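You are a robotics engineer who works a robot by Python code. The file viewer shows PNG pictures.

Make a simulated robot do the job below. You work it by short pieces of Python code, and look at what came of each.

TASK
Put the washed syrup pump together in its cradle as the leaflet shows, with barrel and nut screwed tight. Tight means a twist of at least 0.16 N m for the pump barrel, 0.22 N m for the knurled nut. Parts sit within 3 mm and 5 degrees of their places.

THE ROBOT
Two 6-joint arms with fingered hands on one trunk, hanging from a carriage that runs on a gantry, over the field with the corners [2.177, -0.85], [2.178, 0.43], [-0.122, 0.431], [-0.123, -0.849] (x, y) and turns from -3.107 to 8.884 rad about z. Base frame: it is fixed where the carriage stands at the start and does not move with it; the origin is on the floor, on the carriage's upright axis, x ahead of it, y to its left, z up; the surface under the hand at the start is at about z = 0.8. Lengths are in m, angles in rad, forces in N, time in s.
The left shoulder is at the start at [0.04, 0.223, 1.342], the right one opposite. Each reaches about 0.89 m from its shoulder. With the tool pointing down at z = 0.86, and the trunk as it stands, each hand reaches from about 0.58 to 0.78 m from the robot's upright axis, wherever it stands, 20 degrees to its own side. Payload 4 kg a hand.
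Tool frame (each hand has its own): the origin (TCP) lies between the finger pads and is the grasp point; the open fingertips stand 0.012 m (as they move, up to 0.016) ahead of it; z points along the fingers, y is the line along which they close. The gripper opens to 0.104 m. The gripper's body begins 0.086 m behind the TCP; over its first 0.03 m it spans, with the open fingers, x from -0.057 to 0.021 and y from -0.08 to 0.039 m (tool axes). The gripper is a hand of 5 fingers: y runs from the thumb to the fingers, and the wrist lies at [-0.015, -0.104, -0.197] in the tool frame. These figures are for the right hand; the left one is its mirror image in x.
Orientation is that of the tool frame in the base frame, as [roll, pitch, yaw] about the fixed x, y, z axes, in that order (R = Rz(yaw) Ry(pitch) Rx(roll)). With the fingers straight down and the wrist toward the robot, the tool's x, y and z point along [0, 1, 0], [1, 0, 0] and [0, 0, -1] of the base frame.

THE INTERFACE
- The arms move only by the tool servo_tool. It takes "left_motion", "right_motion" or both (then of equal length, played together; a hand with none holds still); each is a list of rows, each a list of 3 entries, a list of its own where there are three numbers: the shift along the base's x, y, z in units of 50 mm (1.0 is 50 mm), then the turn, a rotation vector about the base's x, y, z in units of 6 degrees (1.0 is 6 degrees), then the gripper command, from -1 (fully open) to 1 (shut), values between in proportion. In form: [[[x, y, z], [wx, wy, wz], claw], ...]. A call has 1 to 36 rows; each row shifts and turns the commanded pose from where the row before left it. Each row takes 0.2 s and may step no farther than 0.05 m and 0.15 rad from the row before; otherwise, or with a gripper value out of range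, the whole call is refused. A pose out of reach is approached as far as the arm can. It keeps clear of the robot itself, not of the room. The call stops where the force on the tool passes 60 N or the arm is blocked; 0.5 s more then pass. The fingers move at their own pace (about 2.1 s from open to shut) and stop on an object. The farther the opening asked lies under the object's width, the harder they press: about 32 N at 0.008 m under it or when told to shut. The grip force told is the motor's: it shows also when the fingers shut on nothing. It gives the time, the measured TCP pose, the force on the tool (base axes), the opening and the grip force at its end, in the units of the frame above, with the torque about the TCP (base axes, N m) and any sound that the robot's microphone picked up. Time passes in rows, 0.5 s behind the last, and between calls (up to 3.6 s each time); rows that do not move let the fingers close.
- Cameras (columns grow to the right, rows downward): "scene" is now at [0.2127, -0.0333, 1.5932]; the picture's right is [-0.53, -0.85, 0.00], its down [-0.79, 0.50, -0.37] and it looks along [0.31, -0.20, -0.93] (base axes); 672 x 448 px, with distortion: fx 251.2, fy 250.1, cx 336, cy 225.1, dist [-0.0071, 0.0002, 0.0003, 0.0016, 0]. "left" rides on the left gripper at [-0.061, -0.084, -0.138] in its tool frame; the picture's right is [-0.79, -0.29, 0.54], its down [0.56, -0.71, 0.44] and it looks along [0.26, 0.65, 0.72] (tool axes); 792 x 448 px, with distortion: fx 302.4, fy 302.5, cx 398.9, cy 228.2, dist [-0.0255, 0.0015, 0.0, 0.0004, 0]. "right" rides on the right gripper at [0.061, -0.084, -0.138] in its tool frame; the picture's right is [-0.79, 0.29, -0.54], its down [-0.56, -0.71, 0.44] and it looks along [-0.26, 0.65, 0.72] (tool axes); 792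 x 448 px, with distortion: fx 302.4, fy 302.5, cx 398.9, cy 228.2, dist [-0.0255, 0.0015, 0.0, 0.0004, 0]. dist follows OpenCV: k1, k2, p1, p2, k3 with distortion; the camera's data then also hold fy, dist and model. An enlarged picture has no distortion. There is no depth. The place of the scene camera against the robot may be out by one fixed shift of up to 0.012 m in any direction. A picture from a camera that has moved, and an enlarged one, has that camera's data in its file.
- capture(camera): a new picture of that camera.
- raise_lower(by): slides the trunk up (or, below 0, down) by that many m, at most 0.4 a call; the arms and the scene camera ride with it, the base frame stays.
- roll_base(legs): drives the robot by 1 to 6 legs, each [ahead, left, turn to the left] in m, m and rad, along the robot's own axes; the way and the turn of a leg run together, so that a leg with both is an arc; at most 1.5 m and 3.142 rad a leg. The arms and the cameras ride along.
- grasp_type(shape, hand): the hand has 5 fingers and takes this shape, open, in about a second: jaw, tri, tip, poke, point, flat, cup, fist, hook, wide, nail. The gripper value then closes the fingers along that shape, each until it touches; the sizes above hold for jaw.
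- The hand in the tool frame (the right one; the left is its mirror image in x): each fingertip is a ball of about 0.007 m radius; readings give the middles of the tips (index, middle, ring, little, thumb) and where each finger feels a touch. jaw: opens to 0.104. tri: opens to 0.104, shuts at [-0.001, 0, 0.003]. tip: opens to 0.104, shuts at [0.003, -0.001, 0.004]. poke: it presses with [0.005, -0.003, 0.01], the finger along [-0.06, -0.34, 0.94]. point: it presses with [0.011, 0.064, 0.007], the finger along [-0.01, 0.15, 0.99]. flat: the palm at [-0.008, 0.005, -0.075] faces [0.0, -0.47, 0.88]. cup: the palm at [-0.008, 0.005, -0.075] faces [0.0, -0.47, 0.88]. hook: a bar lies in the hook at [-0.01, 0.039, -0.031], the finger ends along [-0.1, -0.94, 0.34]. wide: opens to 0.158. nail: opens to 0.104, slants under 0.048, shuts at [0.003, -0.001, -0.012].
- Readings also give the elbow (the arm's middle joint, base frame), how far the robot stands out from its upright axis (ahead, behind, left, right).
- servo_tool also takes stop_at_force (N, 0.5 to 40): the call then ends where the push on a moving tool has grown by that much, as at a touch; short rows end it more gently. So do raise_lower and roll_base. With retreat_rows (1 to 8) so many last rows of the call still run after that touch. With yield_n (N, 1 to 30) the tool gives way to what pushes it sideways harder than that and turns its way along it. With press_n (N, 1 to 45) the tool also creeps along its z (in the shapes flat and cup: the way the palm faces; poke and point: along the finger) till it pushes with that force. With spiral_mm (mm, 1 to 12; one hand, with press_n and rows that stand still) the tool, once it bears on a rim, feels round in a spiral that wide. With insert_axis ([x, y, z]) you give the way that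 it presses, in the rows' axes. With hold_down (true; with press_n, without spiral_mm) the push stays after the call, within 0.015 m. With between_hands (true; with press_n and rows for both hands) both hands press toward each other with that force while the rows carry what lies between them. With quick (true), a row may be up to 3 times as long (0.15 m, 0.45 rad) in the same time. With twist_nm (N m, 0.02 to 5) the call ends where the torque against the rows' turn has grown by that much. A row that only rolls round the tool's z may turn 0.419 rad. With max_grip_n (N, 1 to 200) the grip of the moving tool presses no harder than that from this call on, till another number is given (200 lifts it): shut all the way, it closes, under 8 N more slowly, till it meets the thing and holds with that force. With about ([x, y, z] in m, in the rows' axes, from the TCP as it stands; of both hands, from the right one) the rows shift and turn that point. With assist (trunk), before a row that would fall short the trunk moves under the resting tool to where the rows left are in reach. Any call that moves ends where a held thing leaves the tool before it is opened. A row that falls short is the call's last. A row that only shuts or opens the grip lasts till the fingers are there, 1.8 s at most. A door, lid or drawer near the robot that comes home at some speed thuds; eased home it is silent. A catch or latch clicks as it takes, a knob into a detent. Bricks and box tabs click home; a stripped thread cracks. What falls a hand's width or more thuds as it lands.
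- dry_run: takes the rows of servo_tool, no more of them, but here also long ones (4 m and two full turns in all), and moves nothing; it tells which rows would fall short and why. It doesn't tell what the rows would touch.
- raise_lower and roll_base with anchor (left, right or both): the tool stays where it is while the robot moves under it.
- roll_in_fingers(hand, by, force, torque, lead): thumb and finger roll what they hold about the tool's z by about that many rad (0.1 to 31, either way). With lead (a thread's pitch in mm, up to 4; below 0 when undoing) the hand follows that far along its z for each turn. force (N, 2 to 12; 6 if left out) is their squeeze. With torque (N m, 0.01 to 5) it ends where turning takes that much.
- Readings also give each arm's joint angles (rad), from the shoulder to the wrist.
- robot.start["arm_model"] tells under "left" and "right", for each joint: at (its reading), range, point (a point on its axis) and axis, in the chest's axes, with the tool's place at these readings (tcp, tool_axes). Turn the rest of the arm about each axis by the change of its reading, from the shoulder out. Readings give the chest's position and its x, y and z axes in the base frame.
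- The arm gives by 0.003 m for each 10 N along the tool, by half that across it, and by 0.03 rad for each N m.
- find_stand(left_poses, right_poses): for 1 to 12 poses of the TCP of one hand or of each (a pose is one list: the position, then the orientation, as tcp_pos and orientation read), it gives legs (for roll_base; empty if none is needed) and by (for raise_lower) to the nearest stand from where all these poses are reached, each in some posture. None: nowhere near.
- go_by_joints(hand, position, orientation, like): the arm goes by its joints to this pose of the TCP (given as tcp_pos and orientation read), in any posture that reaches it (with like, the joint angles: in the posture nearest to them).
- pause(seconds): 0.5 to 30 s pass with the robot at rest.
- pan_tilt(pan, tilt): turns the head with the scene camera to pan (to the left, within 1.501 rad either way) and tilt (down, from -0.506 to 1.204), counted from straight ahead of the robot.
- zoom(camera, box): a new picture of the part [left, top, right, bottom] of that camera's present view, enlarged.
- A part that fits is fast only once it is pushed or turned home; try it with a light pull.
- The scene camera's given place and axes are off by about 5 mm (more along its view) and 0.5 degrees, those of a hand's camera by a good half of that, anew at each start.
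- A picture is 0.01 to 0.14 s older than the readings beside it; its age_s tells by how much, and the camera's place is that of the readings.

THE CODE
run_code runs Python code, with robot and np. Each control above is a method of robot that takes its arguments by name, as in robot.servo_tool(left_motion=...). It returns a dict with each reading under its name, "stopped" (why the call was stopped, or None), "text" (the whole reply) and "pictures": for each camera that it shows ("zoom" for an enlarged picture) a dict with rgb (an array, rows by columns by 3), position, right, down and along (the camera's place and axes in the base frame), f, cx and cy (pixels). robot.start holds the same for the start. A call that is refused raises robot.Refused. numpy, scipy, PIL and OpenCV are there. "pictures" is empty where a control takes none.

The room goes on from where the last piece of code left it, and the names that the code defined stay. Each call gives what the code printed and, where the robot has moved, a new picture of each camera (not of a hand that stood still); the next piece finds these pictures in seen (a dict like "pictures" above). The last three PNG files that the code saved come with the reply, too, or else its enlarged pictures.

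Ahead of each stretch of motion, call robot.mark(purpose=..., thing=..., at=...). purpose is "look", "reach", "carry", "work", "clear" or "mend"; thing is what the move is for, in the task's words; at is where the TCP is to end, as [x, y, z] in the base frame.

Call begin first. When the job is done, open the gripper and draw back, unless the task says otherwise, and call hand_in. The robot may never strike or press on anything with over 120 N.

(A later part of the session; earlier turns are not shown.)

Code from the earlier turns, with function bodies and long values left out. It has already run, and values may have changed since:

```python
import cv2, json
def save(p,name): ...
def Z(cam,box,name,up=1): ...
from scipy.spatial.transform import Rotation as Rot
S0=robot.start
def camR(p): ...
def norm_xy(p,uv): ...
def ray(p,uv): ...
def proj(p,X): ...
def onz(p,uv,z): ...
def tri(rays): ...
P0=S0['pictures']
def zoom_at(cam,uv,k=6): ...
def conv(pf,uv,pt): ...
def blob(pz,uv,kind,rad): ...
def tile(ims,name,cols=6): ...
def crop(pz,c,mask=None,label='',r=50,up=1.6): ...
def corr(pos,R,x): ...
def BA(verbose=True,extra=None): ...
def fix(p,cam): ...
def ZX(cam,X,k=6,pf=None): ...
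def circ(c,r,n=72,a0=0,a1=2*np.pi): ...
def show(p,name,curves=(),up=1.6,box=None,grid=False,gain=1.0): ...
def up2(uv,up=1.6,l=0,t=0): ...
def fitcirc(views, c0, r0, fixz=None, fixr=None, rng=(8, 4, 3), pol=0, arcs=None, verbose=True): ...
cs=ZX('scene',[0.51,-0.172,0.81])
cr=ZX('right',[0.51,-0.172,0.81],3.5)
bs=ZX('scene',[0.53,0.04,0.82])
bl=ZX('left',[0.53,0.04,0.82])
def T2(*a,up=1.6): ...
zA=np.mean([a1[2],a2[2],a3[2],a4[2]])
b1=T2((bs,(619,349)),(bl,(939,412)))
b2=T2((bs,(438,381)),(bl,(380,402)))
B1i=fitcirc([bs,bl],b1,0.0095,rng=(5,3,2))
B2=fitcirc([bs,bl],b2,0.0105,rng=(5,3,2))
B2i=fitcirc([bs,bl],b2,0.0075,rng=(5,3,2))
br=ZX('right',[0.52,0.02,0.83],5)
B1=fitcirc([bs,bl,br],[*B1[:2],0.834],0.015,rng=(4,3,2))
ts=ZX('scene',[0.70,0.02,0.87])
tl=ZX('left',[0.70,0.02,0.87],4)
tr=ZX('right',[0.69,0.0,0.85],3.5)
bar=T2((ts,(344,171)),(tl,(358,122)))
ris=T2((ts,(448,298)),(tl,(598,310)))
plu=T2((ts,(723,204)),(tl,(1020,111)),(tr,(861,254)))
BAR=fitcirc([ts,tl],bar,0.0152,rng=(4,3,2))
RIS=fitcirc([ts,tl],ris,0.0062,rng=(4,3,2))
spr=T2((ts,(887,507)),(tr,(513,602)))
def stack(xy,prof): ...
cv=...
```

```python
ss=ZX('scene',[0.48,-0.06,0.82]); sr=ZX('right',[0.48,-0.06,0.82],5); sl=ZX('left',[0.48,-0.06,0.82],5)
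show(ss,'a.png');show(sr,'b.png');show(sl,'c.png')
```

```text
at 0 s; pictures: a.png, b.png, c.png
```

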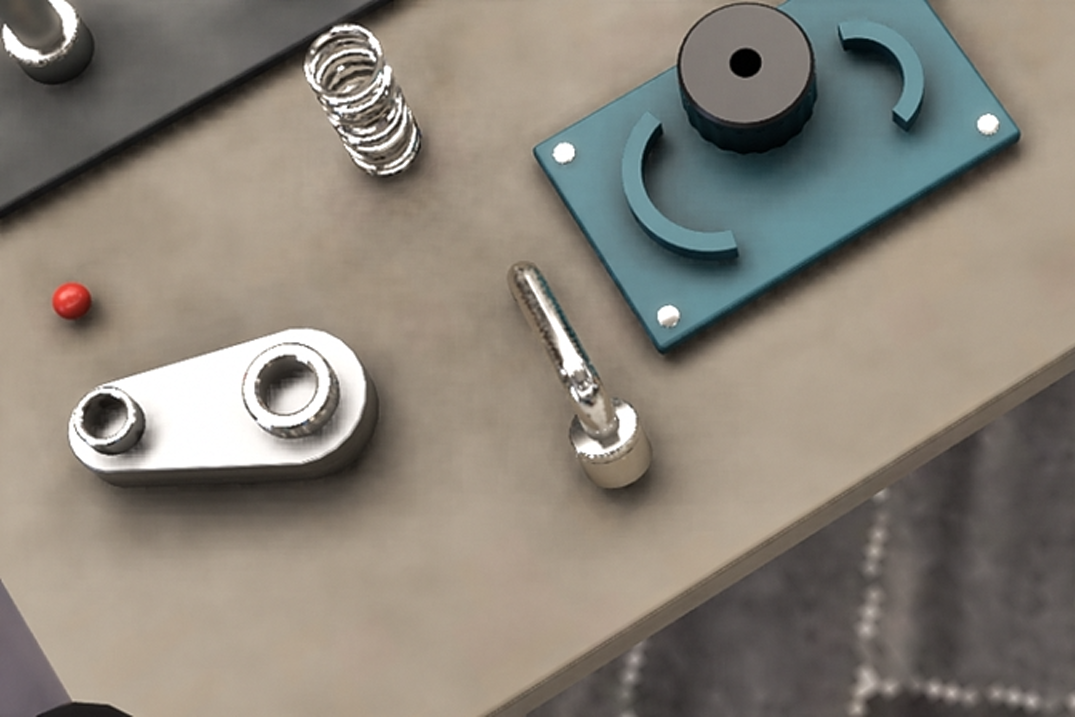

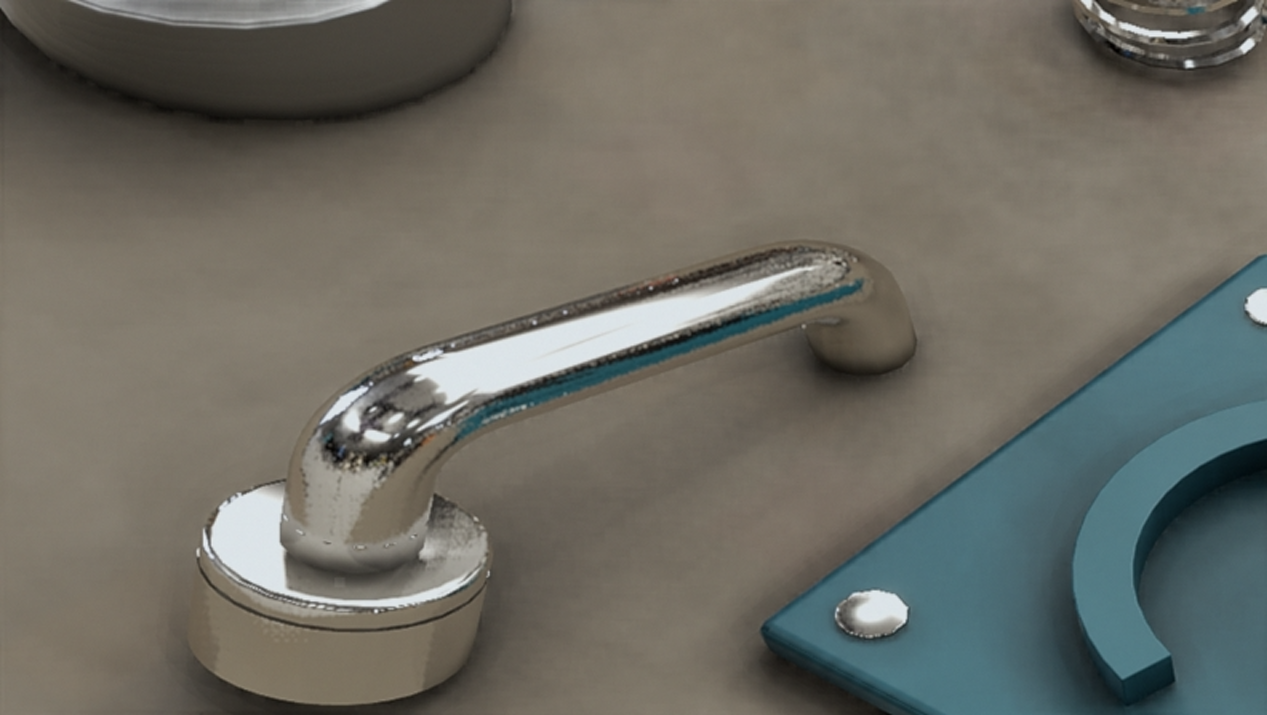

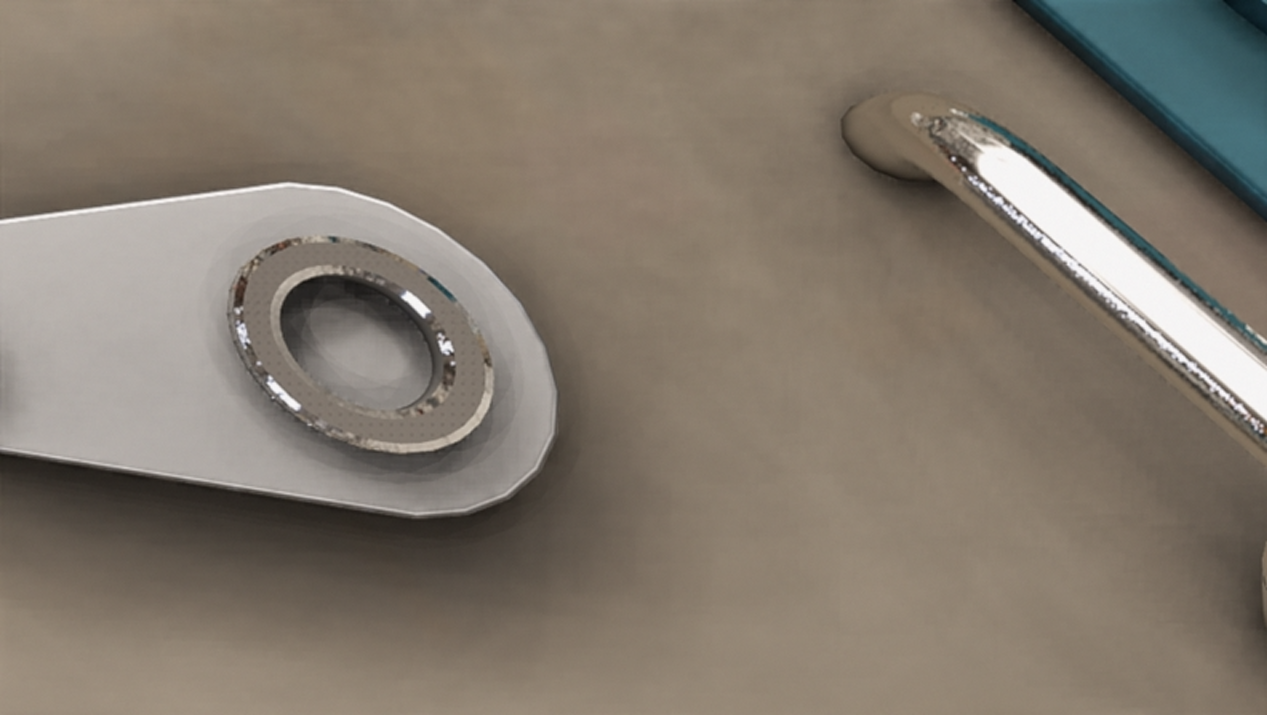

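```python
ls=ZX('scene',[0.49,-0.43,0.82],5); lr=ZX('right',[0.50,-0.43,0.82],3.5); kr=ZX('right',[0.42,-0.38,0.82],6)
show(ls,'a.png');show(lr,'b.png');show(kr,'c.png')
```

```text
at 0 s; pictures: a.png, b.png, c.png
```

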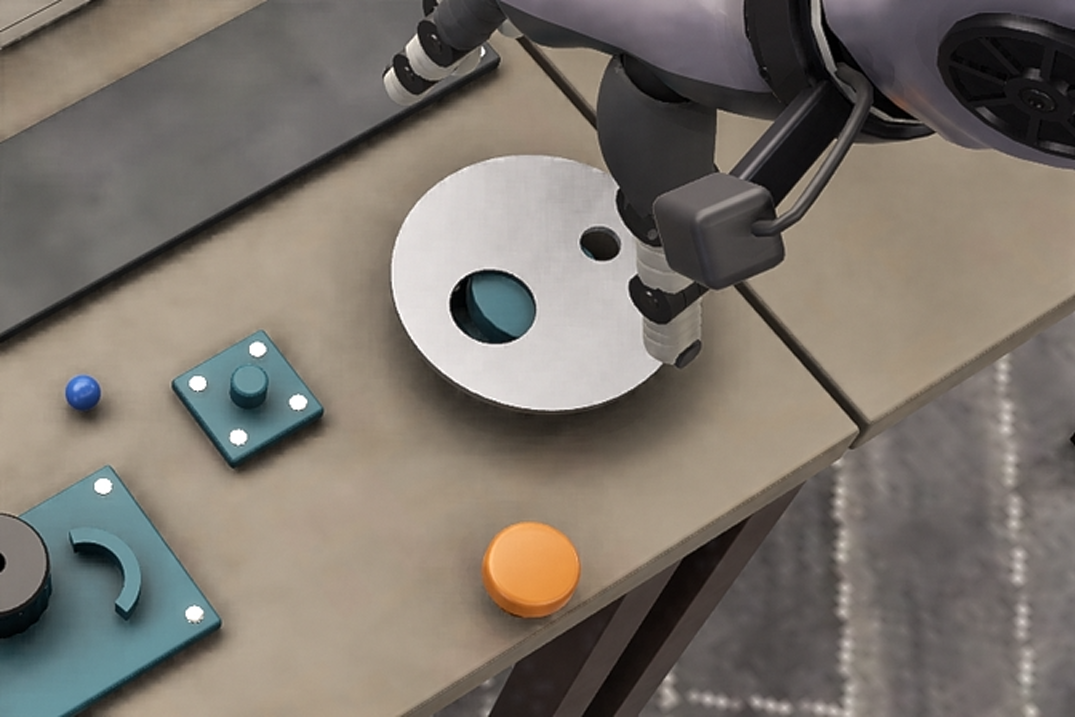

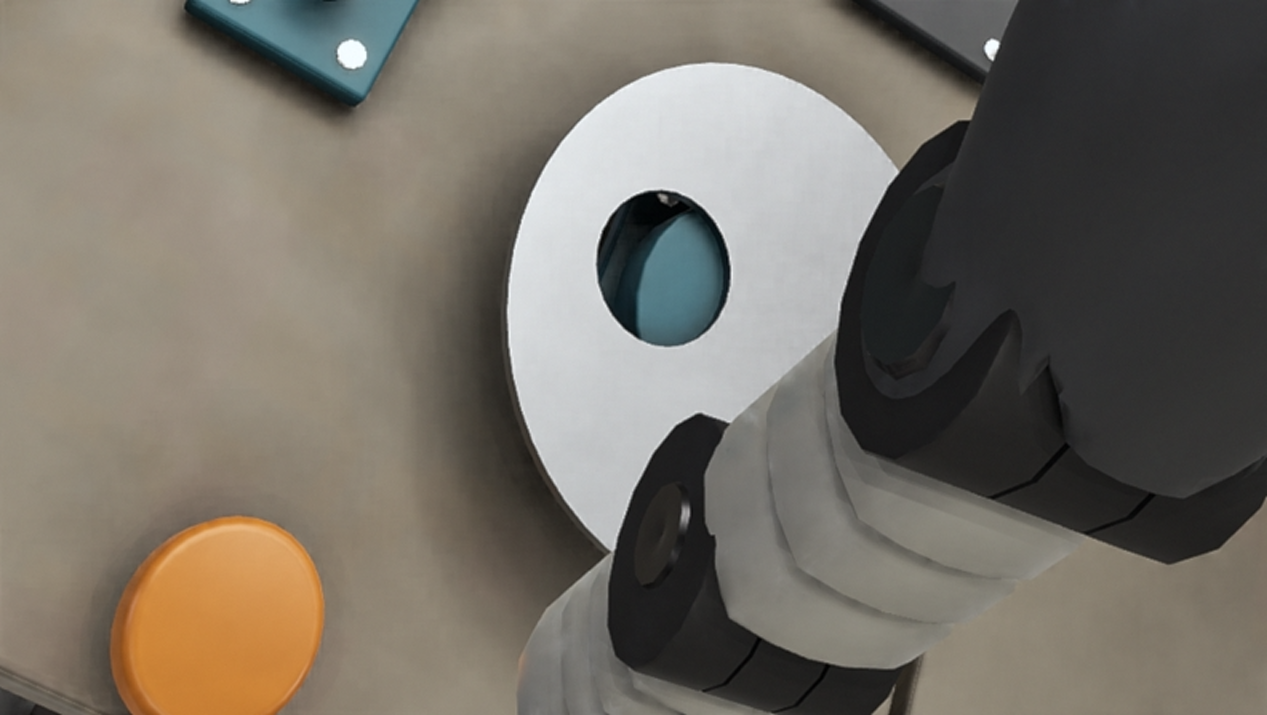

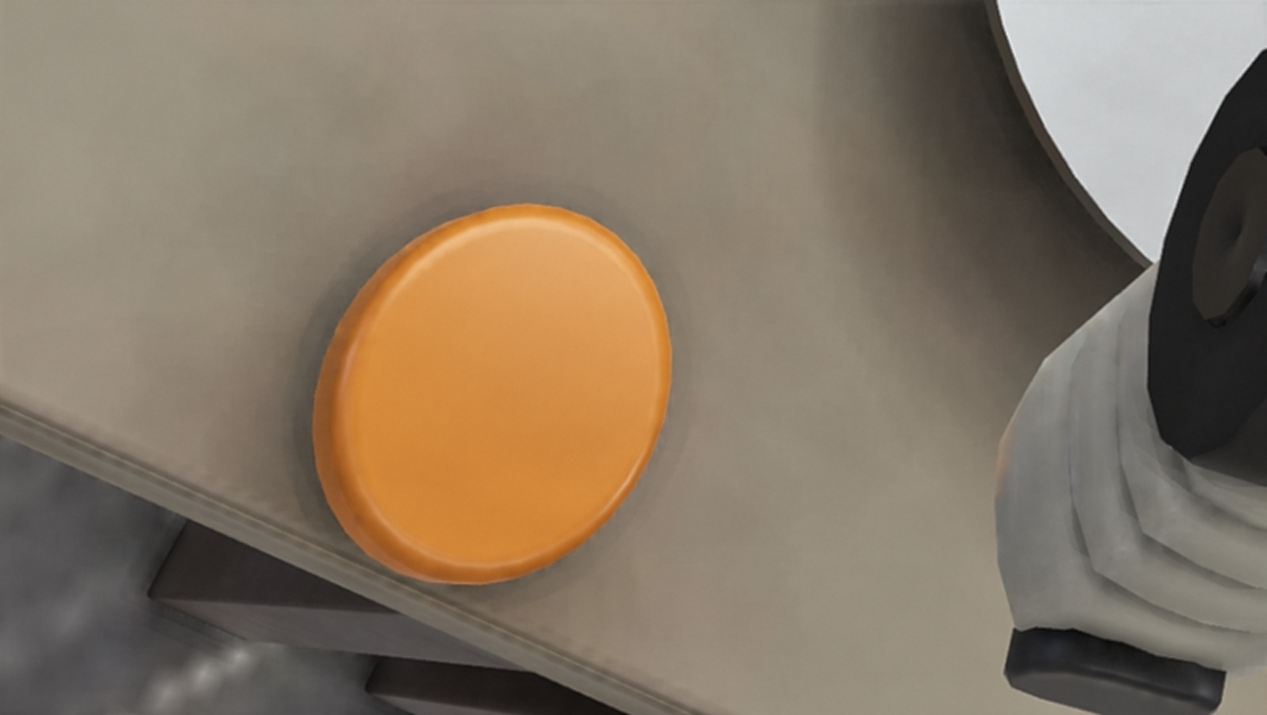

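```python
lh=T2((ls,(492,306)),(lr,(664,268)))
LH=fitcirc([ls,lr],lh,0.0185,rng=(5,3,2))
lc=onz(ls,up2((535,282)),LH[2]); print(lc)
LC=fitcirc([ls],lc,0.06,fixz=LH[2],rng=(8,4,2),arcs=[(0,200)])
LS=fitcirc([ls],onz(ls,up2((600,243)),LH[2]),0.009,fixz=LH[2],rng=(4,2,2))
print('hole dist',np.linalg.norm(LS[:2]-LH[:2]),'dir',np.degrees(np.arctan2(*(LS[:2]-LH[:2])[::-1])))
kn=T2((ls,(532,564)),(kr,(506,390)))
KN=fitcirc([ls,kr],kn,0.019,rng=(5,3,2))
so=T2((ss,(603,428)),(sr,(345,548))); so2=T2((ss,(615,458)),(sr,(335,630))); st=T2((sr,(862,342)),(sl,(892,140)))
pp=T2((cs,(816,67)),(ZX('right',[0.55,-0.317,0.82],6),(633,357)))
show(ls,'a.png',[circ(x[:3],x[3]) for x in (LH,LC,LS,KN)])
```

```text
tri [ 0.521  -0.4272  0.8235] [0.27, 0.27]
circle [ 0.5198 -0.4258  0.8268  0.0191] medres px 0.01 n 180
[ 0.5196 -0.4491  0.8268]
circle [ 0.5199 -0.4518  0.8268  0.0661] medres px 0.03 n 90
circle [ 0.52   -0.4859  0.8268  0.009 ] medres px 0.02 n 91
hole dist 0.06010995808161061 dir -89.76783874554346
tri [ 0.4097 -0.3647  0.8277] [0.42, 0.42]
circle [ 0.4106 -0.3654  0.8263  0.0191] medres px 0.24 n 160
tri [ 0.4467 -0.0659  0.8216] [0.28, 0.28]
tri [ 0.4409 -0.0649  0.8044] [0.04, 0.04]
tri [ 0.5098 -0.0698  0.8004] [0.05, 0.05]
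tri [ 0.5496 -0.3165  0.8203] [0.29, 0.29]
at 0 s; pictures: a.png
```

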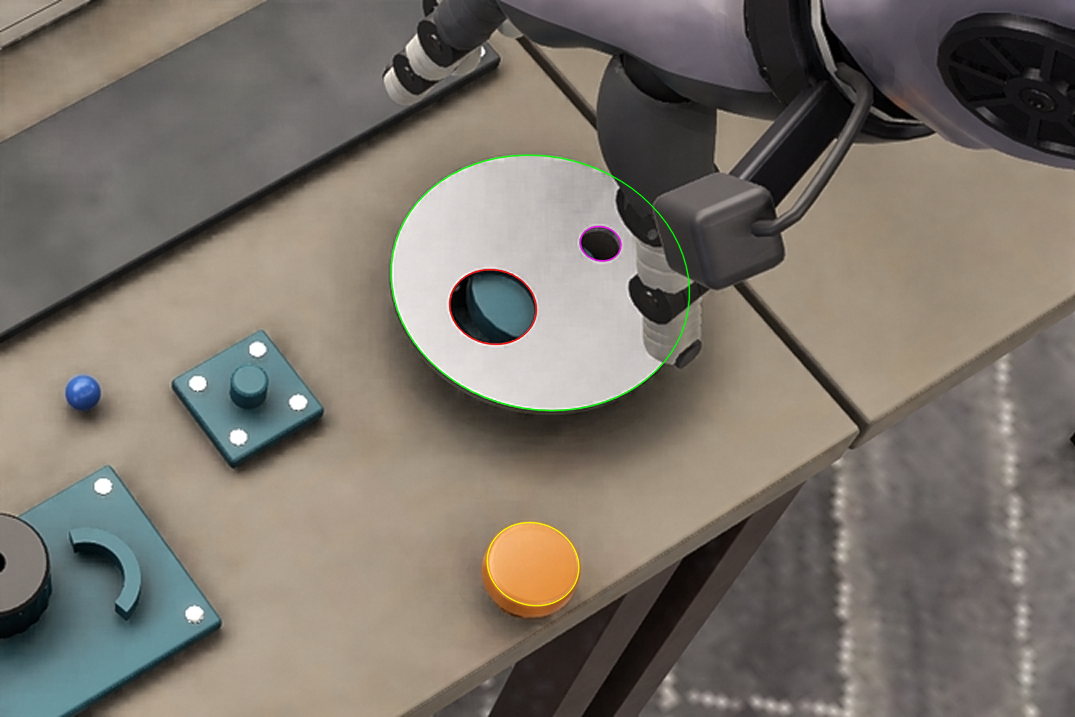

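```python
AM=robot.start['arm_model']
JI=[0,1,3,4,5,6]
def rodr(a,t):
    K=np.array([[0,-a[2],a[1]],[a[2],0,-a[0]],[-a[1],a[0],0]]); return np.eye(3)+np.sin(t)*K+(1-np.cos(t))*K@K
AMn={h:dict(at=np.array(m['at']),rng=np.array(m['range']),pt=np.array(m['point']),ax=np.array([np.array(a)/max(np.linalg.norm(a),1e-9) for a in m['axis']]),tcp=np.array(m['tcp']),R=np.array(m['tool_axes']).T) for h,m in AM.items()}
def fk(h,q,full=False):
    m=AMn[h]; R=np.eye(3); t=np.zeros(3); P=[];A=[]
    for j in JI:
        p=R@m['pt'][j]+t; a=R@m['ax'][j]; P.append(p);A.append(a)
        Rj=rodr(a,q[j]-m['at'][j]); R=Rj@R; t=Rj@(t-p)+p
    x=R@m['tcp']+t
    return (x,R@m['R'],np.array(P),np.array(A)) if full else (x,R@m['R'])
def ik(h,x,R,q0,it=40,margin=0.0):
    m=AMn[h]; q=np.array(q0,float).copy()
    for _ in range(it):
        xc,Rc,P,A=fk(h,q,True)
        e=np.concatenate([x-xc,0.3*cv2.Rodrigues(R@Rc.T)[0].ravel()])
        if np.linalg.norm(e)<1e-4: break
        J=np.vstack([np.cross(A,xc-P).T,0.3*A.T])
        dq=J.T@np.linalg.solve(J@J.T+1e-5*np.eye(6),e); s=np.abs(dq).max()
        if s>0.4: dq*=0.4/s
        q[JI]=np.clip(q[JI]+dq,m['rng'][JI,0]+margin,m['rng'][JI,1]-margin)
    return q,np.linalg.norm(e)
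R0=np.array([[0,1,0],[1,0,0],[0,0,-1.]]).T
def Rz(d): return Rot.from_euler('z',d,degrees=True).as_matrix()
def RT(psi): return Rz(psi)@R0
def marg(h,q): r=AMn[h]['rng'][JI]; return np.minimum(q[JI]-r[:,0],r[:,1]-q[JI]).min()
rng_=np.random.default_rng(0)
def allik(h,x,R,n=24):
    r=AMn[h]['rng']; out=[]
    for k in range(n):
        q,e=ik(h,x,R,rng_.uniform(r[:,0],r[:,1]))
        if e<1e-3 and not any(np.abs(q-o).max()<0.05 for o in out): out.append(q)
    return out
import time
t=time.time()
for h in('left','right'):
  for cz in (1.342,1.2,1.1):
    for X in ([0.51,-0.17,0.83],[0.62,-0.17,0.83]):
      print(h,cz,X,[ (psi,len(allik(h,np.array(X)-[0,0,cz],RT(psi),10))) for psi in range(-150,181,30)])
print(time.time()-t)
```

```text
left 1.342 [0.51, -0.17, 0.83] [(-150, 0), (-120, 0), (-90, 1), (-60, 0), (-30, 0), (0, 0), (30, 0), (60, 0), (90, 0), (120, 0), (150, 0), (180, 0)]
left 1.342 [0.62, -0.17, 0.83] [(-150, 0), (-120, 0), (-90, 0), (-60, 0), (-30, 0), (0, 0), (30, 0), (60, 0), (90, 0), (120, 0), (150, 0), (180, 0)]
left 1.2 [0.51, -0.17, 0.83] [(-150, 0), (-120, 0), (-90, 0), (-60, 0), (-30, 0), (0, 0), (30, 0), (60, 0), (90, 0), (120, 0), (150, 0), (180, 0)]
left 1.2 [0.62, -0.17, 0.83] [(-150, 0), (-120, 0), (-90, 0), (-60, 0), (-30, 0), (0, 0), (30, 0), (60, 0), (90, 0), (120, 0), (150, 0), (180, 0)]
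left 1.1 [0.51, -0.17, 0.83] [(-150, 0), (-120, 0), (-90, 0), (-60, 0), (-30, 0), (0, 0), (30, 0), (60, 0), (90, 0), (120, 0), (150, 0), (180, 0)]
left 1.1 [0.62, -0.17, 0.83] [(-150, 0), (-120, 0), (-90, 0), (-60, 0), (-30, 0), (0, 0), (30, 0), (60, 0), (90, 0), (120, 0), (150, 0), (180, 0)]
right 1.342 [0.51, -0.17, 0.83] [(-150, 1), (-120, 1), (-90, 2), (-60, 1), (-30, 2), (0, 1), (30, 2), (60, 2), (90, 2), (120, 2), (150, 2), (180, 1)]
right 1.342 [0.62, -0.17, 0.83] [(-150, 0), (-120, 0), (-90, 0), (-60, 1), (-30, 2), (0, 1), (30, 2), (60, 2), (90, 0), (120, 0), (150, 0), (180, 0)]
right 1.2 [0.51, -0.17, 0.83] [(-150, 0), (-120, 0), (-90, 0), (-60, 0), (-30, 0), (0, 1), (30, 2), (60, 2), (90, 0), (120, 0), (150, 0), (180, 0)]
right 1.2 [0.62, -0.17, 0.83] [(-150, 0), (-120, 2), (-90, 2), (-60, 1), (-30, 2), (0, 1), (30, 2), (60, 2), (90, 1), (120, 0), (150, 0), (180, 0)]
right 1.1 [0.51, -0.17, 0.83] [(-150, 0), (-120, 0), (-90, 0), (-60, 0), (-30, 1), (0, 0), (30, 2), (60, 1), (90, 0), (120, 0), (150, 0), (180, 0)]
right 1.1 [0.62, -0.17, 0.83] [(-150, 0), (-120, 0), (-90, 1), (-60, 1), (-30, 2), (0, 1), (30, 1), (60, 1), (90, 0), (120, 1), (150, 0), (180, 0)]
25.74346423149109
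at 0 s; pictures: none, as the robot has not moved
```

```python
qR0=np.array(S0['right_joint angles']); qL0=np.array(S0['left_joint angles'])
def flip(q):
    q=q.copy(); q[4]+=np.pi*(1 if q[4]<0 else -1); q[5]*=-1; q[6]+=np.pi*(1 if q[6]<0 else -1); return q
qF=flip(qR0); print(fk('right',qR0),fk('right',qF))
def sweep(h,X,ch,q0,psi0=0,step=10,pr=False):
    x=np.array(X)-ch; q,e=ik(h,x,RT(psi0),q0,60)
    if e>1e-3: return None
    res={psi0:q}
    for s in(-1,1):
        qq=q.copy(); p=psi0
        while abs(p)<260:
            p+=s*step; q2,e=ik(h,x,RT(p),qq,12)
            if e>1e-3: break
            res[p]=q2; qq=q2
    if pr:
        for p in sorted(res)[::2]: print(p,res[p].round(2), 'elbow',(fk(h,res[p],True)[2][2]+ch).round(2))
    return min(res),max(res)
ch=np.array([0,0,1.342])
print(sweep('right',[0.51,-0.17,0.83],ch,qR0,30,pr=True))
print(sweep('right',[0.51,-0.17,0.83],ch,qF,30,pr=True))
```

```text
(array([ 0.4412, -0.333 , -0.2657]), array([[-0.0019,  1.    ,  0.0001],
       [ 1.    ,  0.0019, -0.0001],
       [-0.0001,  0.0001, -1.    ]])) (array([ 0.488 , -0.4434, -0.2305]), array([[-0.0019,  1.    , -0.0001],
       [ 1.    ,  0.0019, -0.0001],
       [-0.0001, -0.0001, -1.    ]]))
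None
-40 [ 0.12 -0.4   0.    1.42 -0.88 -1.1   0.88] elbow [ 0.11 -0.09  1.03]
-20 [ 0.08 -0.36  0.    1.54 -0.61 -1.02  0.43] elbow [ 0.1  -0.1   1.02]
0 [ 0.08 -0.29  0.    1.63 -0.28 -1.06 -0.02] elbow [ 0.1  -0.13  1.02]
20 [ 0.11 -0.19  0.    1.66  0.05 -1.17 -0.39] elbow [ 0.11 -0.16  1.01]
40 [ 0.17 -0.09  0.    1.64  0.32 -1.31 -0.71] elbow [ 0.13 -0.19  1.01]
60 [ 0.25 -0.02  0.    1.55  0.53 -1.46 -1.01] elbow [ 0.16 -0.22  1.02]
80 [ 0.36  0.    0.    1.41  0.64 -1.63 -1.31] elbow [ 0.19 -0.22  1.03]
100 [ 0.49 -0.01  0.    1.22  0.65 -1.79 -1.62] elbow [ 0.23 -0.22  1.05]
120 [ 0.61 -0.04  0.    1.    0.56 -1.9  -1.96] elbow [ 0.26 -0.21  1.08]
140 [ 0.74 -0.09  0.    0.75  0.4  -1.95 -2.3 ] elbow [ 0.29 -0.19  1.11]
160 [ 0.86 -0.14  0.    0.48  0.2  -1.92 -2.64] elbow [ 0.32 -0.17  1.14]
180 [ 0.96 -0.2   0.    0.24  0.01 -1.84 -2.94] elbow [ 0.33 -0.15  1.17]
(-40, 180)
at 0 s; pictures: none, as the robot has not moved
```

```python
qA=np.array([0.11,-0.19,0,1.66,0.05,-1.17,-0.39])
for q in allik('right',np.array([0.53,-0.173,0.83])-ch,RT(30),40): print(q.round(2),sweep('right',[0.53,-0.173,0.83],ch,q,30))
TG=dict(nut=[0.53,-0.173,0.825],body=[0.52,0.035,0.815],crad=[0.51,-0.167,0.823],blue=[0.59,-0.255,0.812],red=[0.59,0.066,0.812],barrel=[0.754,0.04,0.925],riser=[0.679,0.029,0.94],lid=[0.52,-0.452,0.83],spring=[0.586,-0.054,0.865],plung=[0.68,-0.058,0.92],knob=[0.41,-0.365,0.82],spout=[0.445,-0.066,0.815],top=[0.51,-0.145,0.96],top2=[0.51,-0.145,1.09],top3=[0.51,-0.205,1.0])
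def rng_of(h,X,ch,q0):
    for p0 in ((30,60,90,0) if h=='right' else (-30,-60,-90,0)):
        r=sweep(h,X,ch,q0,p0)
        if r: return r
for c in ([0,0,1.342],[0,0.1,1.342],[0,0.15,1.30],[-0.05,0.15,1.30],[0.0,0.2,1.342]):
    print(c,{k:rng_of('right',X,np.array(c),qA) for k,X in TG.items()})
```

```text
[ 0.19 -0.12  0.    1.59  0.21 -1.22 -0.55] (-140, 140)
[ 0.2   0.18  0.    1.43 -2.61  1.09  2.51] (20, 130)
[0, 0, 1.342] {'nut': (-130, 140), 'body': (90, 120), 'crad': (-40, 160), 'blue': (-100, 80), 'red': None, 'barrel': None, 'riser': (50, 60), 'lid': (-140, 80), 'spring': (30, 110), 'plung': (0, 70), 'knob': (-130, 120), 'spout': (50, 140), 'top': (20, 80), 'top2': (30, 30), 'top3': (-20, 80)}
[0, 0.1, 1.342] {'nut': (-150, 120), 'body': (30, 130), 'crad': (-160, 160), 'blue': (-100, 60), 'red': (30, 90), 'barrel': None, 'riser': (0, 70), 'lid': (-120, 40), 'spring': (-110, 110), 'plung': (-70, 70), 'knob': (-140, 120), 'spout': (-10, 120), 'top': (-100, 90), 'top2': (-80, 60), 'top3': (-90, 80)}
[0, 0.15, 1.3] {'nut': (-170, 140), 'body': (10, 160), 'crad': (-130, 110), 'blue': (-110, 60), 'red': (10, 100), 'barrel': (-20, 30), 'riser': (-70, 80), 'lid': (-120, 30), 'spring': (-130, 120), 'plung': (-80, 70), 'knob': (-130, 110), 'spout': (-40, 100), 'top': (-90, 80), 'top2': (20, 70), 'top3': (-80, 80)}
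[-0.05, 0.15, 1.3] {'nut': (-130, 90), 'body': (0, 120), 'crad': (-140, 110), 'blue': (-80, 40), 'red': (-20, 70), 'barrel': None, 'riser': (-50, 50), 'lid': (-90, 10), 'spring': (-100, 90), 'plung': (-50, 40), 'knob': (-180, 100), 'spout': (-130, 110), 'top': (-100, 90), 'top2': (-70, 60), 'top3': (-90, 80)}
[0.0, 0.2, 1.342] {'nut': (-140, 100), 'body': (-140, 140), 'crad': (-160, 110), 'blue': (-90, 40), 'red': (-80, 90), 'barrel': (-20, 20), 'riser': (-70, 70), 'lid': (-90, 0), 'spring': (-120, 100), 'plung': (-80, 60), 'knob': (-170, 80), 'spout': (-140, 120), 'top': (-100, 90), 'top2': (-70, 80), 'top3': (-100, 90)}
at 0 s; pictures: none, as the robot has not moved
```

```python
REQ=dict(body=([0.521,0.037,0.815],157.4),bodyup=([0.521,0.037,0.88],157.4),crad=([0.5094,-0.168,0.823],0),blue=([0.59,-0.255,0.812],0),red=([0.59,0.066,0.812],30),barrel=([0.754,0.04,0.925],35),riser=([0.679,0.029,0.94],30),lid=([0.52,-0.452,0.83],-20),top=([0.51,-0.145,0.98],20),topr=([0.51,-0.205,1.0],10))
def solve(h,X,psi,ch,q0=None):
    x=np.array(X)-ch
    q=qA if q0 is None else q0
    if q0 is None:
        for p in np.linspace(20,psi,int(abs(psi-20)/25)+2): q,e=ik(h,x,RT(p),q,25)
    else: q,e=ik(h,x,RT(psi),q,40)
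    return q,e
def sc(h,q,e):
    if e>1e-3: return -e*10
    return min(marg(h,q),(q[3]-0.3)/2)
res=[]
for dx in(-0.03,0,0.03,0.06,0.09):
  for dy in(0.1,0.14,0.18,0.22):
    for cz in(1.26,1.30,1.342,1.38):
        c=np.array([dx,dy,cz]); s_={k:sc('right',*solve('right',X,p,c)) for k,(X,p) in REQ.items()}
        res.append((min(s_.values()),c,s_))
res.sort(key=lambda r:-r[0])
for r in res[:8]: print(round(r[0],3),r[1],{k:round(float(v),2) for k,v in r[2].items()})
Z('scene',[0,150,224,420],'a.png',1.4); Z('left',[200,260,560,448],'b.png',1.3)
```

```text
-0.116 [0.03 0.14 1.38] {'body': -0.12, 'bodyup': -0.08, 'crad': 0.51, 'blue': 0.45, 'red': 0.1, 'barrel': -0.0, 'riser': 0.18, 'lid': 0.42, 'top': 0.46, 'topr': 0.44}
-0.246 [0.    0.14  1.342] {'body': -0.25, 'bodyup': -0.11, 'crad': 0.51, 'blue': 0.45, 'red': 0.1, 'barrel': -0.21, 'riser': 0.19, 'lid': 0.43, 'top': 0.42, 'topr': 0.47}
-0.28 [0.06 0.1  1.38] {'body': 0.09, 'bodyup': -0.28, 'crad': 0.39, 'blue': 0.54, 'red': 0.0, 'barrel': 0.15, 'riser': 0.07, 'lid': 0.53, 'top': 0.36, 'topr': 0.32}
-0.293 [0.    0.1   1.342] {'body': -0.29, 'bodyup': 0.05, 'crad': 0.39, 'blue': 0.48, 'red': 0.03, 'barrel': -0.28, 'riser': 0.12, 'lid': 0.49, 'top': 0.37, 'topr': 0.39}
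-0.305 [0.    0.18  1.342] {'body': -0.16, 'bodyup': -0.31, 'crad': 0.62, 'blue': 0.42, 'red': 0.18, 'barrel': -0.18, 'riser': 0.27, 'lid': 0.34, 'top': 0.49, 'topr': 0.52}
-0.336 [0.   0.22 1.38] {'body': -0.34, 'bodyup': 0.06, 'crad': 0.58, 'blue': 0.27, 'red': 0.28, 'barrel': -0.33, 'riser': 0.35, 'lid': -0.08, 'top': 0.63, 'topr': 0.65}
-0.343 [-0.03  0.1   1.26] {'body': -0.25, 'bodyup': -0.34, 'crad': 0.39, 'blue': 0.53, 'red': 0.01, 'barrel': -0.34, 'riser': 0.12, 'lid': 0.55, 'top': 0.17, 'topr': 0.18}
-0.414 [-0.03  0.18  1.3 ] {'body': -0.23, 'bodyup': -0.21, 'crad': 0.62, 'blue': 0.41, 'red': 0.18, 'barrel': -0.41, 'riser': 0.28, 'lid': 0.34, 'top': 0.39, 'topr': 0.44}
at 0 s; pictures: a.png, b.png
```

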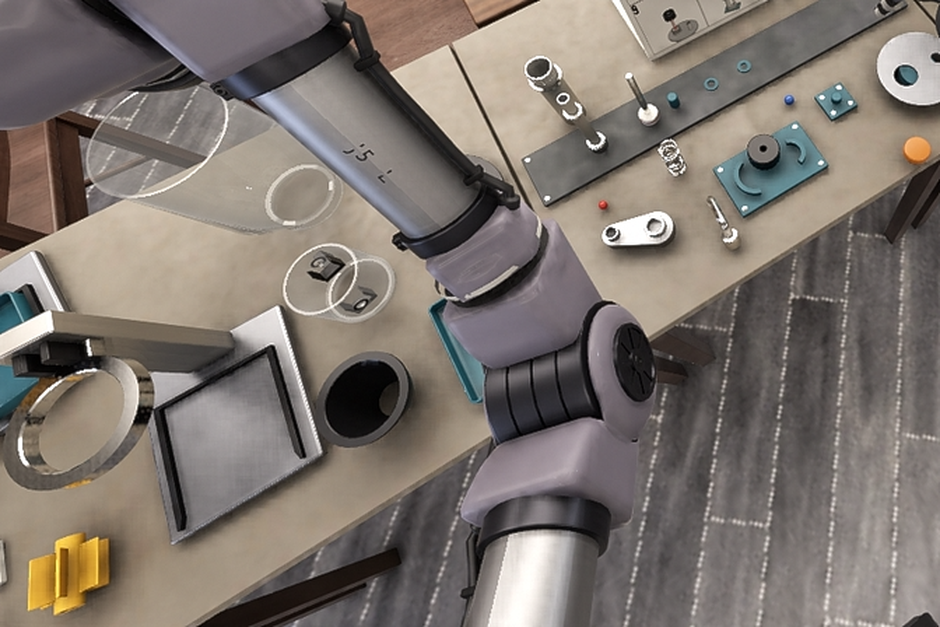

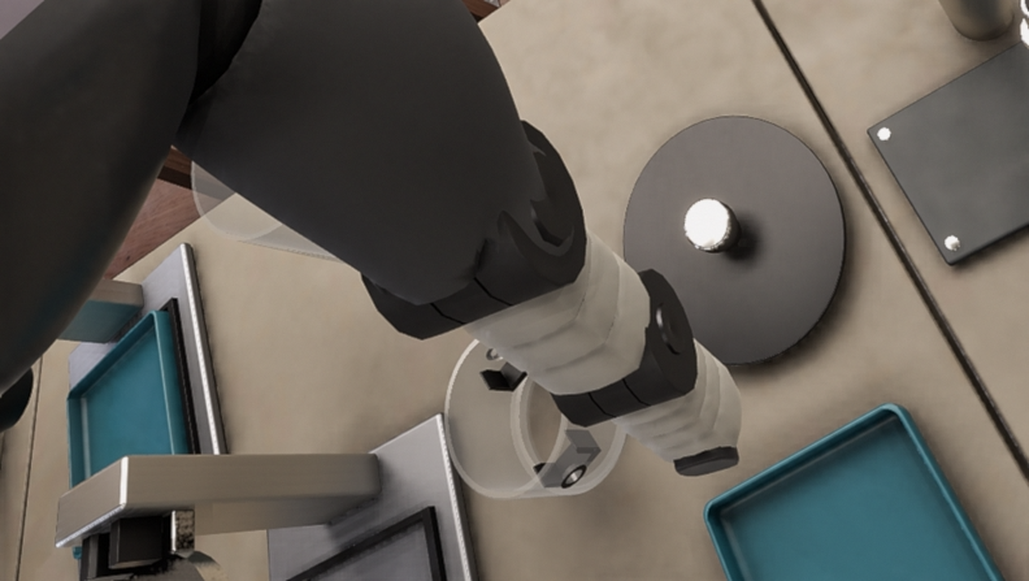

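```python
def solveS(h,X,psi,st,q0=None):
    c=np.array(st[:3]); H=Rz(st[3]).T
    x=H@(np.array(X)-c); psi=psi-st[3]
    if q0 is None:
        q=qA
        for p in np.linspace(20,psi,int(abs(psi-20)/35)+2): q,e=ik(h,x,RT(p),q,15)
    else: q,e=ik(h,x,RT(psi),q0,40)
    return q,e
REQ=dict(body=([0.521,0.037,0.815],157.4),bodyup=([0.521,0.037,0.86],150),crad=([0.5094,-0.168,0.823],0),barrel=([0.754,0.04,0.925],35),lid=([0.52,-0.452,0.83],0),red=([0.59,0.066,0.812],30),top=([0.51,-0.145,0.98],20),topr=([0.51,-0.205,1.0],10))
res=[];t=time.time()
for hd in (15,25,35):
 for dx in(-0.06,-0.02,0.02,0.06):
  for dy in(-0.05,0.0,0.05,0.1):
    for cz in(1.30,1.342,1.38,1.42):
        st=[dx,dy,cz,hd]; s_={}
        for k,(X,p) in REQ.items():
            s_[k]=sc('right',*solveS('right',X,p,st))
            if s_[k]<-0.02: break
        res.append((min(s_.values()),st,s_))
res.sort(key=lambda r:-r[0])
for r in res[:14]: print(round(r[0],3),r[1],{k:round(float(v),2) for k,v in r[2].items()})
print(time.time()-t)
```

```text
0.159 [0.02, -0.05, 1.42, 35] {'body': 0.25, 'bodyup': 0.16, 'crad': 0.56, 'barrel': 0.37, 'lid': 0.26, 'red': 0.3, 'top': 0.24, 'topr': 0.18}
0.137 [0.02, 0.0, 1.42, 25] {'body': 0.14, 'bodyup': 0.14, 'crad': 0.54, 'barrel': 0.29, 'lid': 0.53, 'red': 0.24, 'top': 0.3, 'topr': 0.24}
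0.108 [0.06, -0.05, 1.42, 25] {'body': 0.21, 'bodyup': 0.14, 'crad': 0.35, 'barrel': 0.33, 'lid': 0.43, 'red': 0.11, 'top': 0.25, 'topr': 0.16}
0.083 [0.02, -0.05, 1.38, 25] {'body': 0.19, 'bodyup': 0.08, 'crad': 0.4, 'barrel': 0.3, 'lid': 0.43, 'red': 0.14, 'top': 0.24, 'topr': 0.15}
0.074 [0.06, 0.0, 1.42, 25] {'body': 0.2, 'bodyup': 0.07, 'crad': 0.5, 'barrel': 0.41, 'lid': 0.39, 'red': 0.19, 'top': 0.21, 'topr': 0.15}
0.064 [0.06, 0.05, 1.42, 15] {'body': 0.22, 'bodyup': 0.06, 'crad': 0.49, 'barrel': 0.32, 'lid': 0.56, 'red': 0.14, 'top': 0.28, 'topr': 0.23}
0.056 [0.06, 0.0, 1.42, 15] {'body': 0.09, 'bodyup': 0.14, 'crad': 0.35, 'barrel': 0.24, 'lid': 0.61, 'red': 0.06, 'top': 0.3, 'topr': 0.23}
0.053 [-0.02, -0.05, 1.342, 25] {'body': 0.1, 'bodyup': 0.05, 'crad': 0.46, 'barrel': 0.19, 'lid': 0.43, 'red': 0.17, 'top': 0.27, 'topr': 0.18}
0.051 [-0.02, 0.0, 1.38, 25] {'body': 0.05, 'bodyup': 0.09, 'crad': 0.6, 'barrel': 0.21, 'lid': 0.54, 'red': 0.27, 'top': 0.3, 'topr': 0.24}
0.02 [0.02, 0.1, 1.42, 15] {'body': 0.02, 'bodyup': 0.09, 'crad': 0.65, 'barrel': 0.23, 'lid': 0.44, 'red': 0.27, 'top': 0.38, 'topr': 0.36}
0.011 [0.02, 0.05, 1.38, 15] {'body': 0.18, 'bodyup': 0.01, 'crad': 0.53, 'barrel': 0.27, 'lid': 0.58, 'red': 0.16, 'top': 0.29, 'topr': 0.24}
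0.007 [0.06, 0.1, 1.42, 15] {'body': 0.16, 'bodyup': 0.01, 'crad': 0.64, 'barrel': 0.39, 'lid': 0.5, 'red': 0.23, 'top': 0.28, 'topr': 0.28}
0.002 [0.06, 0.0, 1.38, 15] {'body': 0.15, 'bodyup': 0.0, 'crad': 0.34, 'barrel': 0.23, 'lid': 0.59, 'red': 0.02, 'top': 0.21, 'topr': 0.14}
-0.016 [-0.02, 0.05, 1.342, 15] {'body': 0.05, 'bodyup': -0.02, 'crad': 0.57, 'barrel': 0.13, 'lid': 0.59, 'red': 0.19, 'top': 0.33, 'topr': 0.29}
4.989510774612427
at 0 s; pictures: none, as the robot has not moved
```

```python
REQ=dict(body=([0.521,0.037,0.815],157.4),bodyup=([0.521,0.037,0.86],150),top2=([0.51,-0.145,1.09],20),spP=([0.445,-0.066,0.815],-93),spT=([0.51,-0.205,1.01],90),knob=([0.41,-0.365,0.82],10),crad=([0.5094,-0.168,0.823],0),barrel=([0.754,0.04,0.925],35),lid=([0.52,-0.452,0.83],0),red=([0.59,0.066,0.812],30),topr=([0.51,-0.205,1.0],10))
res=[];t=time.time()
for hd in (5,15,25,35,45):
 for dx in(-0.1,-0.06,-0.02,0.02,0.06):
  for dy in(-0.1,-0.05,0.0,0.05,0.1,0.15):
    for cz in(1.38,1.42,1.455):
        st=[dx,dy,cz,hd]; s_={}
        for k,(X,p) in REQ.items():
            s_[k]=sc('right',*solveS('right',X,p,st))
            if s_[k]<-0.05 and k in('body','bodyup'): break
        if len(s_)==len(REQ): res.append((min(v for k,v in s_.items() if k not in('spP','spT')),st,s_))
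res.sort(key=lambda r:-r[0])
for r in res[:14]: print(round(r[0],3),r[1],{k:round(float(v),2) for k,v in r[2].items()})
print(time.time()-t)
```

```text
0.103 [0.06, 0.1, 1.455, 15] {'body': 0.13, 'bodyup': 0.13, 'top2': 0.1, 'spP': 0.15, 'spT': 0.63, 'knob': 0.46, 'crad': 0.61, 'barrel': 0.31, 'lid': 0.42, 'red': 0.25, 'topr': 0.36}
0.056 [0.06, 0.0, 1.42, 15] {'body': 0.09, 'bodyup': 0.14, 'top2': 0.08, 'spP': -0.31, 'spT': 0.43, 'knob': 0.43, 'crad': 0.35, 'barrel': 0.24, 'lid': 0.61, 'red': 0.06, 'topr': 0.23}
0.051 [-0.02, 0.0, 1.38, 25] {'body': 0.05, 'bodyup': 0.09, 'top2': 0.09, 'spP': 0.15, 'spT': 0.54, 'knob': 0.27, 'crad': 0.6, 'barrel': 0.21, 'lid': 0.54, 'red': 0.27, 'topr': 0.24}
0.047 [0.02, -0.05, 1.38, 25] {'body': 0.19, 'bodyup': 0.08, 'top2': 0.05, 'spP': 0.01, 'spT': 0.35, 'knob': 0.26, 'crad': 0.4, 'barrel': 0.3, 'lid': 0.43, 'red': 0.14, 'topr': 0.15}
0.039 [0.02, 0.0, 1.42, 25] {'body': 0.14, 'bodyup': 0.14, 'top2': 0.04, 'spP': 0.11, 'spT': 0.46, 'knob': 0.3, 'crad': 0.54, 'barrel': 0.29, 'lid': 0.53, 'red': 0.24, 'topr': 0.24}
0.032 [0.02, -0.05, 1.455, 35] {'body': 0.03, 'bodyup': 0.27, 'top2': 0.04, 'spP': 0.18, 'spT': 0.41, 'knob': 0.26, 'crad': 0.54, 'barrel': 0.3, 'lid': 0.41, 'red': 0.31, 'topr': 0.28}
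0.026 [0.06, 0.05, 1.42, 15] {'body': 0.22, 'bodyup': 0.06, 'top2': 0.03, 'spP': 0.03, 'spT': 0.48, 'knob': 0.38, 'crad': 0.49, 'barrel': 0.32, 'lid': 0.56, 'red': 0.14, 'topr': 0.23}
0.02 [0.02, 0.1, 1.42, 15] {'body': 0.02, 'bodyup': 0.09, 'top2': 0.14, 'spP': 0.17, 'spT': 0.64, 'knob': 0.47, 'crad': 0.65, 'barrel': 0.23, 'lid': 0.44, 'red': 0.27, 'topr': 0.36}
0.011 [0.02, 0.05, 1.38, 15] {'body': 0.18, 'bodyup': 0.01, 'top2': 0.08, 'spP': 0.05, 'spT': 0.55, 'knob': 0.38, 'crad': 0.53, 'barrel': 0.27, 'lid': 0.58, 'red': 0.16, 'topr': 0.24}
0.011 [0.06, -0.1, 1.38, 25] {'body': 0.16, 'bodyup': 0.11, 'top2': 0.03, 'spP': -0.81, 'spT': 0.2, 'knob': 0.27, 'crad': 0.19, 'barrel': 0.24, 'lid': 0.38, 'red': 0.01, 'topr': 0.12}
0.005 [0.06, -0.05, 1.42, 25] {'body': 0.21, 'bodyup': 0.14, 'top2': 0.0, 'spP': -0.1, 'spT': 0.29, 'knob': 0.27, 'crad': 0.35, 'barrel': 0.33, 'lid': 0.43, 'red': 0.11, 'topr': 0.16}
0.002 [0.06, 0.0, 1.38, 15] {'body': 0.15, 'bodyup': 0.0, 'top2': 0.02, 'spP': -0.6, 'spT': 0.35, 'knob': 0.32, 'crad': 0.34, 'barrel': 0.23, 'lid': 0.59, 'red': 0.02, 'topr': 0.14}
-0.015 [0.06, 0.1, 1.42, 5] {'body': -0.01, 'bodyup': 0.1, 'top2': 0.15, 'spP': 0.02, 'spT': 0.3, 'knob': 0.63, 'crad': 0.48, 'barrel': 0.22, 'lid': 0.46, 'red': 0.1, 'topr': 0.35}
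-0.017 [-0.02, -0.1, 1.38, 35] {'body': -0.02, 'bodyup': 0.18, 'top2': 0.04, 'spP': 0.13, 'spT': -0.1, 'knob': 0.21, 'crad': 0.5, 'barrel': 0.22, 'lid': 0.27, 'red': 0.27, 'topr': 0.18}
27.201402187347412
at 0 s; pictures: none, as the robot has not moved
```

```python
REQ['body']=([0.521,0.037,0.814],149.7); REQ['bodyup']=([0.521,0.037,0.87],145); REQ['crad']=([0.5094,-0.168,0.823],-7.7)
for st in ([0.06,0.1,1.455,15],[0.05,0.10,1.445,15],[0.04,0.10,1.445,15],[0.03,0.10,1.44,16],[0.03,0.08,1.44,18],[0.02,0.10,1.43,15],[0.02,0.10,1.42,15]):
    print(st,{k:round(float(sc('right',*solveS('right',X,p,st))),2) for k,(X,p) in REQ.items()})
st=[0.03,0.10,1.435,15]
q1,e=solveS('right',[0.53,-0.173,0.97],15,st); print(q1,e)
for s in np.linspace(0,1,11):
    x,R,P,A=fk('right',qR0+(q1-qR0)*s,True); H=Rz(st[3])
    print((H@x+st[:3]).round(3),'z',(H@R[:,2]).round(2),'wrist',(H@P[4]+st[:3]).round(2),'cam',(H@(x+R@[0.061,-0.084,-0.138])+st[:3]).round(2))
lf=ZX('scene',[0.80,-0.27,0.93],2.4)
for nm,us,ur in (('bl',(272.5,174.5),(266,107)),('tr',(351,38),(557,121))):
    print(nm,tri([ray(fix(P0['scene'],'scene'),us),ray(fix(P0['right'],'right'),ur)]))
```

```text
[0.06, 0.1, 1.455, 15] {'body': 0.18, 'bodyup': 0.12, 'top2': 0.1, 'spP': 0.15, 'spT': 0.63, 'knob': 0.46, 'crad': 0.58, 'barrel': 0.31, 'lid': 0.42, 'red': 0.25, 'topr': 0.36}
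[0.05, 0.1, 1.445, 15] {'body': 0.18, 'bodyup': 0.1, 'top2': 0.16, 'spP': 0.15, 'spT': 0.65, 'knob': 0.46, 'crad': 0.59, 'barrel': 0.3, 'lid': 0.43, 'red': 0.25, 'topr': 0.36}
[0.04, 0.1, 1.445, 15] {'body': 0.11, 'bodyup': 0.12, 'top2': 0.13, 'spP': 0.16, 'spT': 0.68, 'knob': 0.49, 'crad': 0.59, 'barrel': 0.26, 'lid': 0.41, 'red': 0.26, 'topr': 0.38}
[0.03, 0.1, 1.44, 16] {'body': 0.09, 'bodyup': 0.11, 'top2': 0.14, 'spP': 0.18, 'spT': 0.7, 'knob': 0.48, 'crad': 0.61, 'barrel': 0.24, 'lid': -14.48, 'red': 0.28, 'topr': 0.38}
[0.03, 0.08, 1.44, 18] {'body': 0.13, 'bodyup': 0.12, 'top2': 0.16, 'spP': 0.17, 'spT': -0.75, 'knob': 0.44, 'crad': 0.59, 'barrel': 0.26, 'lid': 0.45, 'red': 0.27, 'topr': 0.35}
[0.02, 0.1, 1.43, 15] {'body': -0.02, 'bodyup': 0.11, 'top2': 0.16, 'spP': 0.17, 'spT': 0.63, 'knob': 0.51, 'crad': 0.61, 'barrel': 0.2, 'lid': 0.41, 'red': 0.27, 'topr': 0.39}
[0.02, 0.1, 1.42, 15] {'body': 0.12, 'bodyup': 0.07, 'top2': 0.14, 'spP': 0.17, 'spT': 0.64, 'knob': 0.47, 'crad': 0.61, 'barrel': 0.23, 'lid': 0.44, 'red': 0.27, 'topr': 0.36}
[-0.2759  0.5623  0.      2.03    0.378  -1.0617  0.2742] 8.469063236026128e-07
[ 0.542 -0.107  1.169] z [ 0. -0. -1.] wrist [ 0.45 -0.15  1.37] cam [ 0.45 -0.07  1.31]
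[ 0.517 -0.018  1.198] z [-0.11  0.51 -0.85] wrist [ 0.44 -0.15  1.36] cam [ 0.44 -0.05  1.35]
[0.502 0.039 1.262] z [-0.18  0.88 -0.44] wrist [ 0.43 -0.15  1.36] cam [ 0.45 -0.06  1.39]
[0.511 0.051 1.338] z [-0.11  0.99  0.11] wrist [ 0.43 -0.16  1.35] cam [ 0.48 -0.1   1.41]
[0.546 0.018 1.396] z [0.13 0.8  0.58] wrist [ 0.44 -0.17  1.34] cam [ 0.51 -0.15  1.4 ]
[ 0.597 -0.044  1.41 ] z [0.49 0.41 0.77] wrist [ 0.44 -0.18  1.32] cam [ 0.54 -0.19  1.35]
[ 0.644 -0.116  1.369] z [ 0.8  -0.03  0.6 ] wrist [ 0.44 -0.19  1.3 ] cam [ 0.54 -0.21  1.28]
[ 0.669 -0.174  1.282] z [ 0.93 -0.35  0.14] wrist [ 0.45 -0.2   1.28] cam [ 0.52 -0.21  1.21]
[ 0.659 -0.205  1.169] z [ 0.8  -0.43 -0.42] wrist [ 0.45 -0.21  1.24] cam [ 0.49 -0.19  1.15]
[ 0.609 -0.203  1.057] z [ 0.45 -0.29 -0.85] wrist [ 0.44 -0.21  1.21] cam [ 0.46 -0.16  1.12]
[ 0.53  -0.173  0.97 ] z [ 0. -0. -1.] wrist [ 0.43 -0.21  1.17] cam [ 0.43 -0.14  1.11]
bl (array([ 0.7794, -0.1051,  0.8019]), [0.63, 0.63])
tr (array([ 0.9173, -0.526 ,  1.0662]), [3.45, 3.45])
at 0 s; pictures: 072_zoom.png
```

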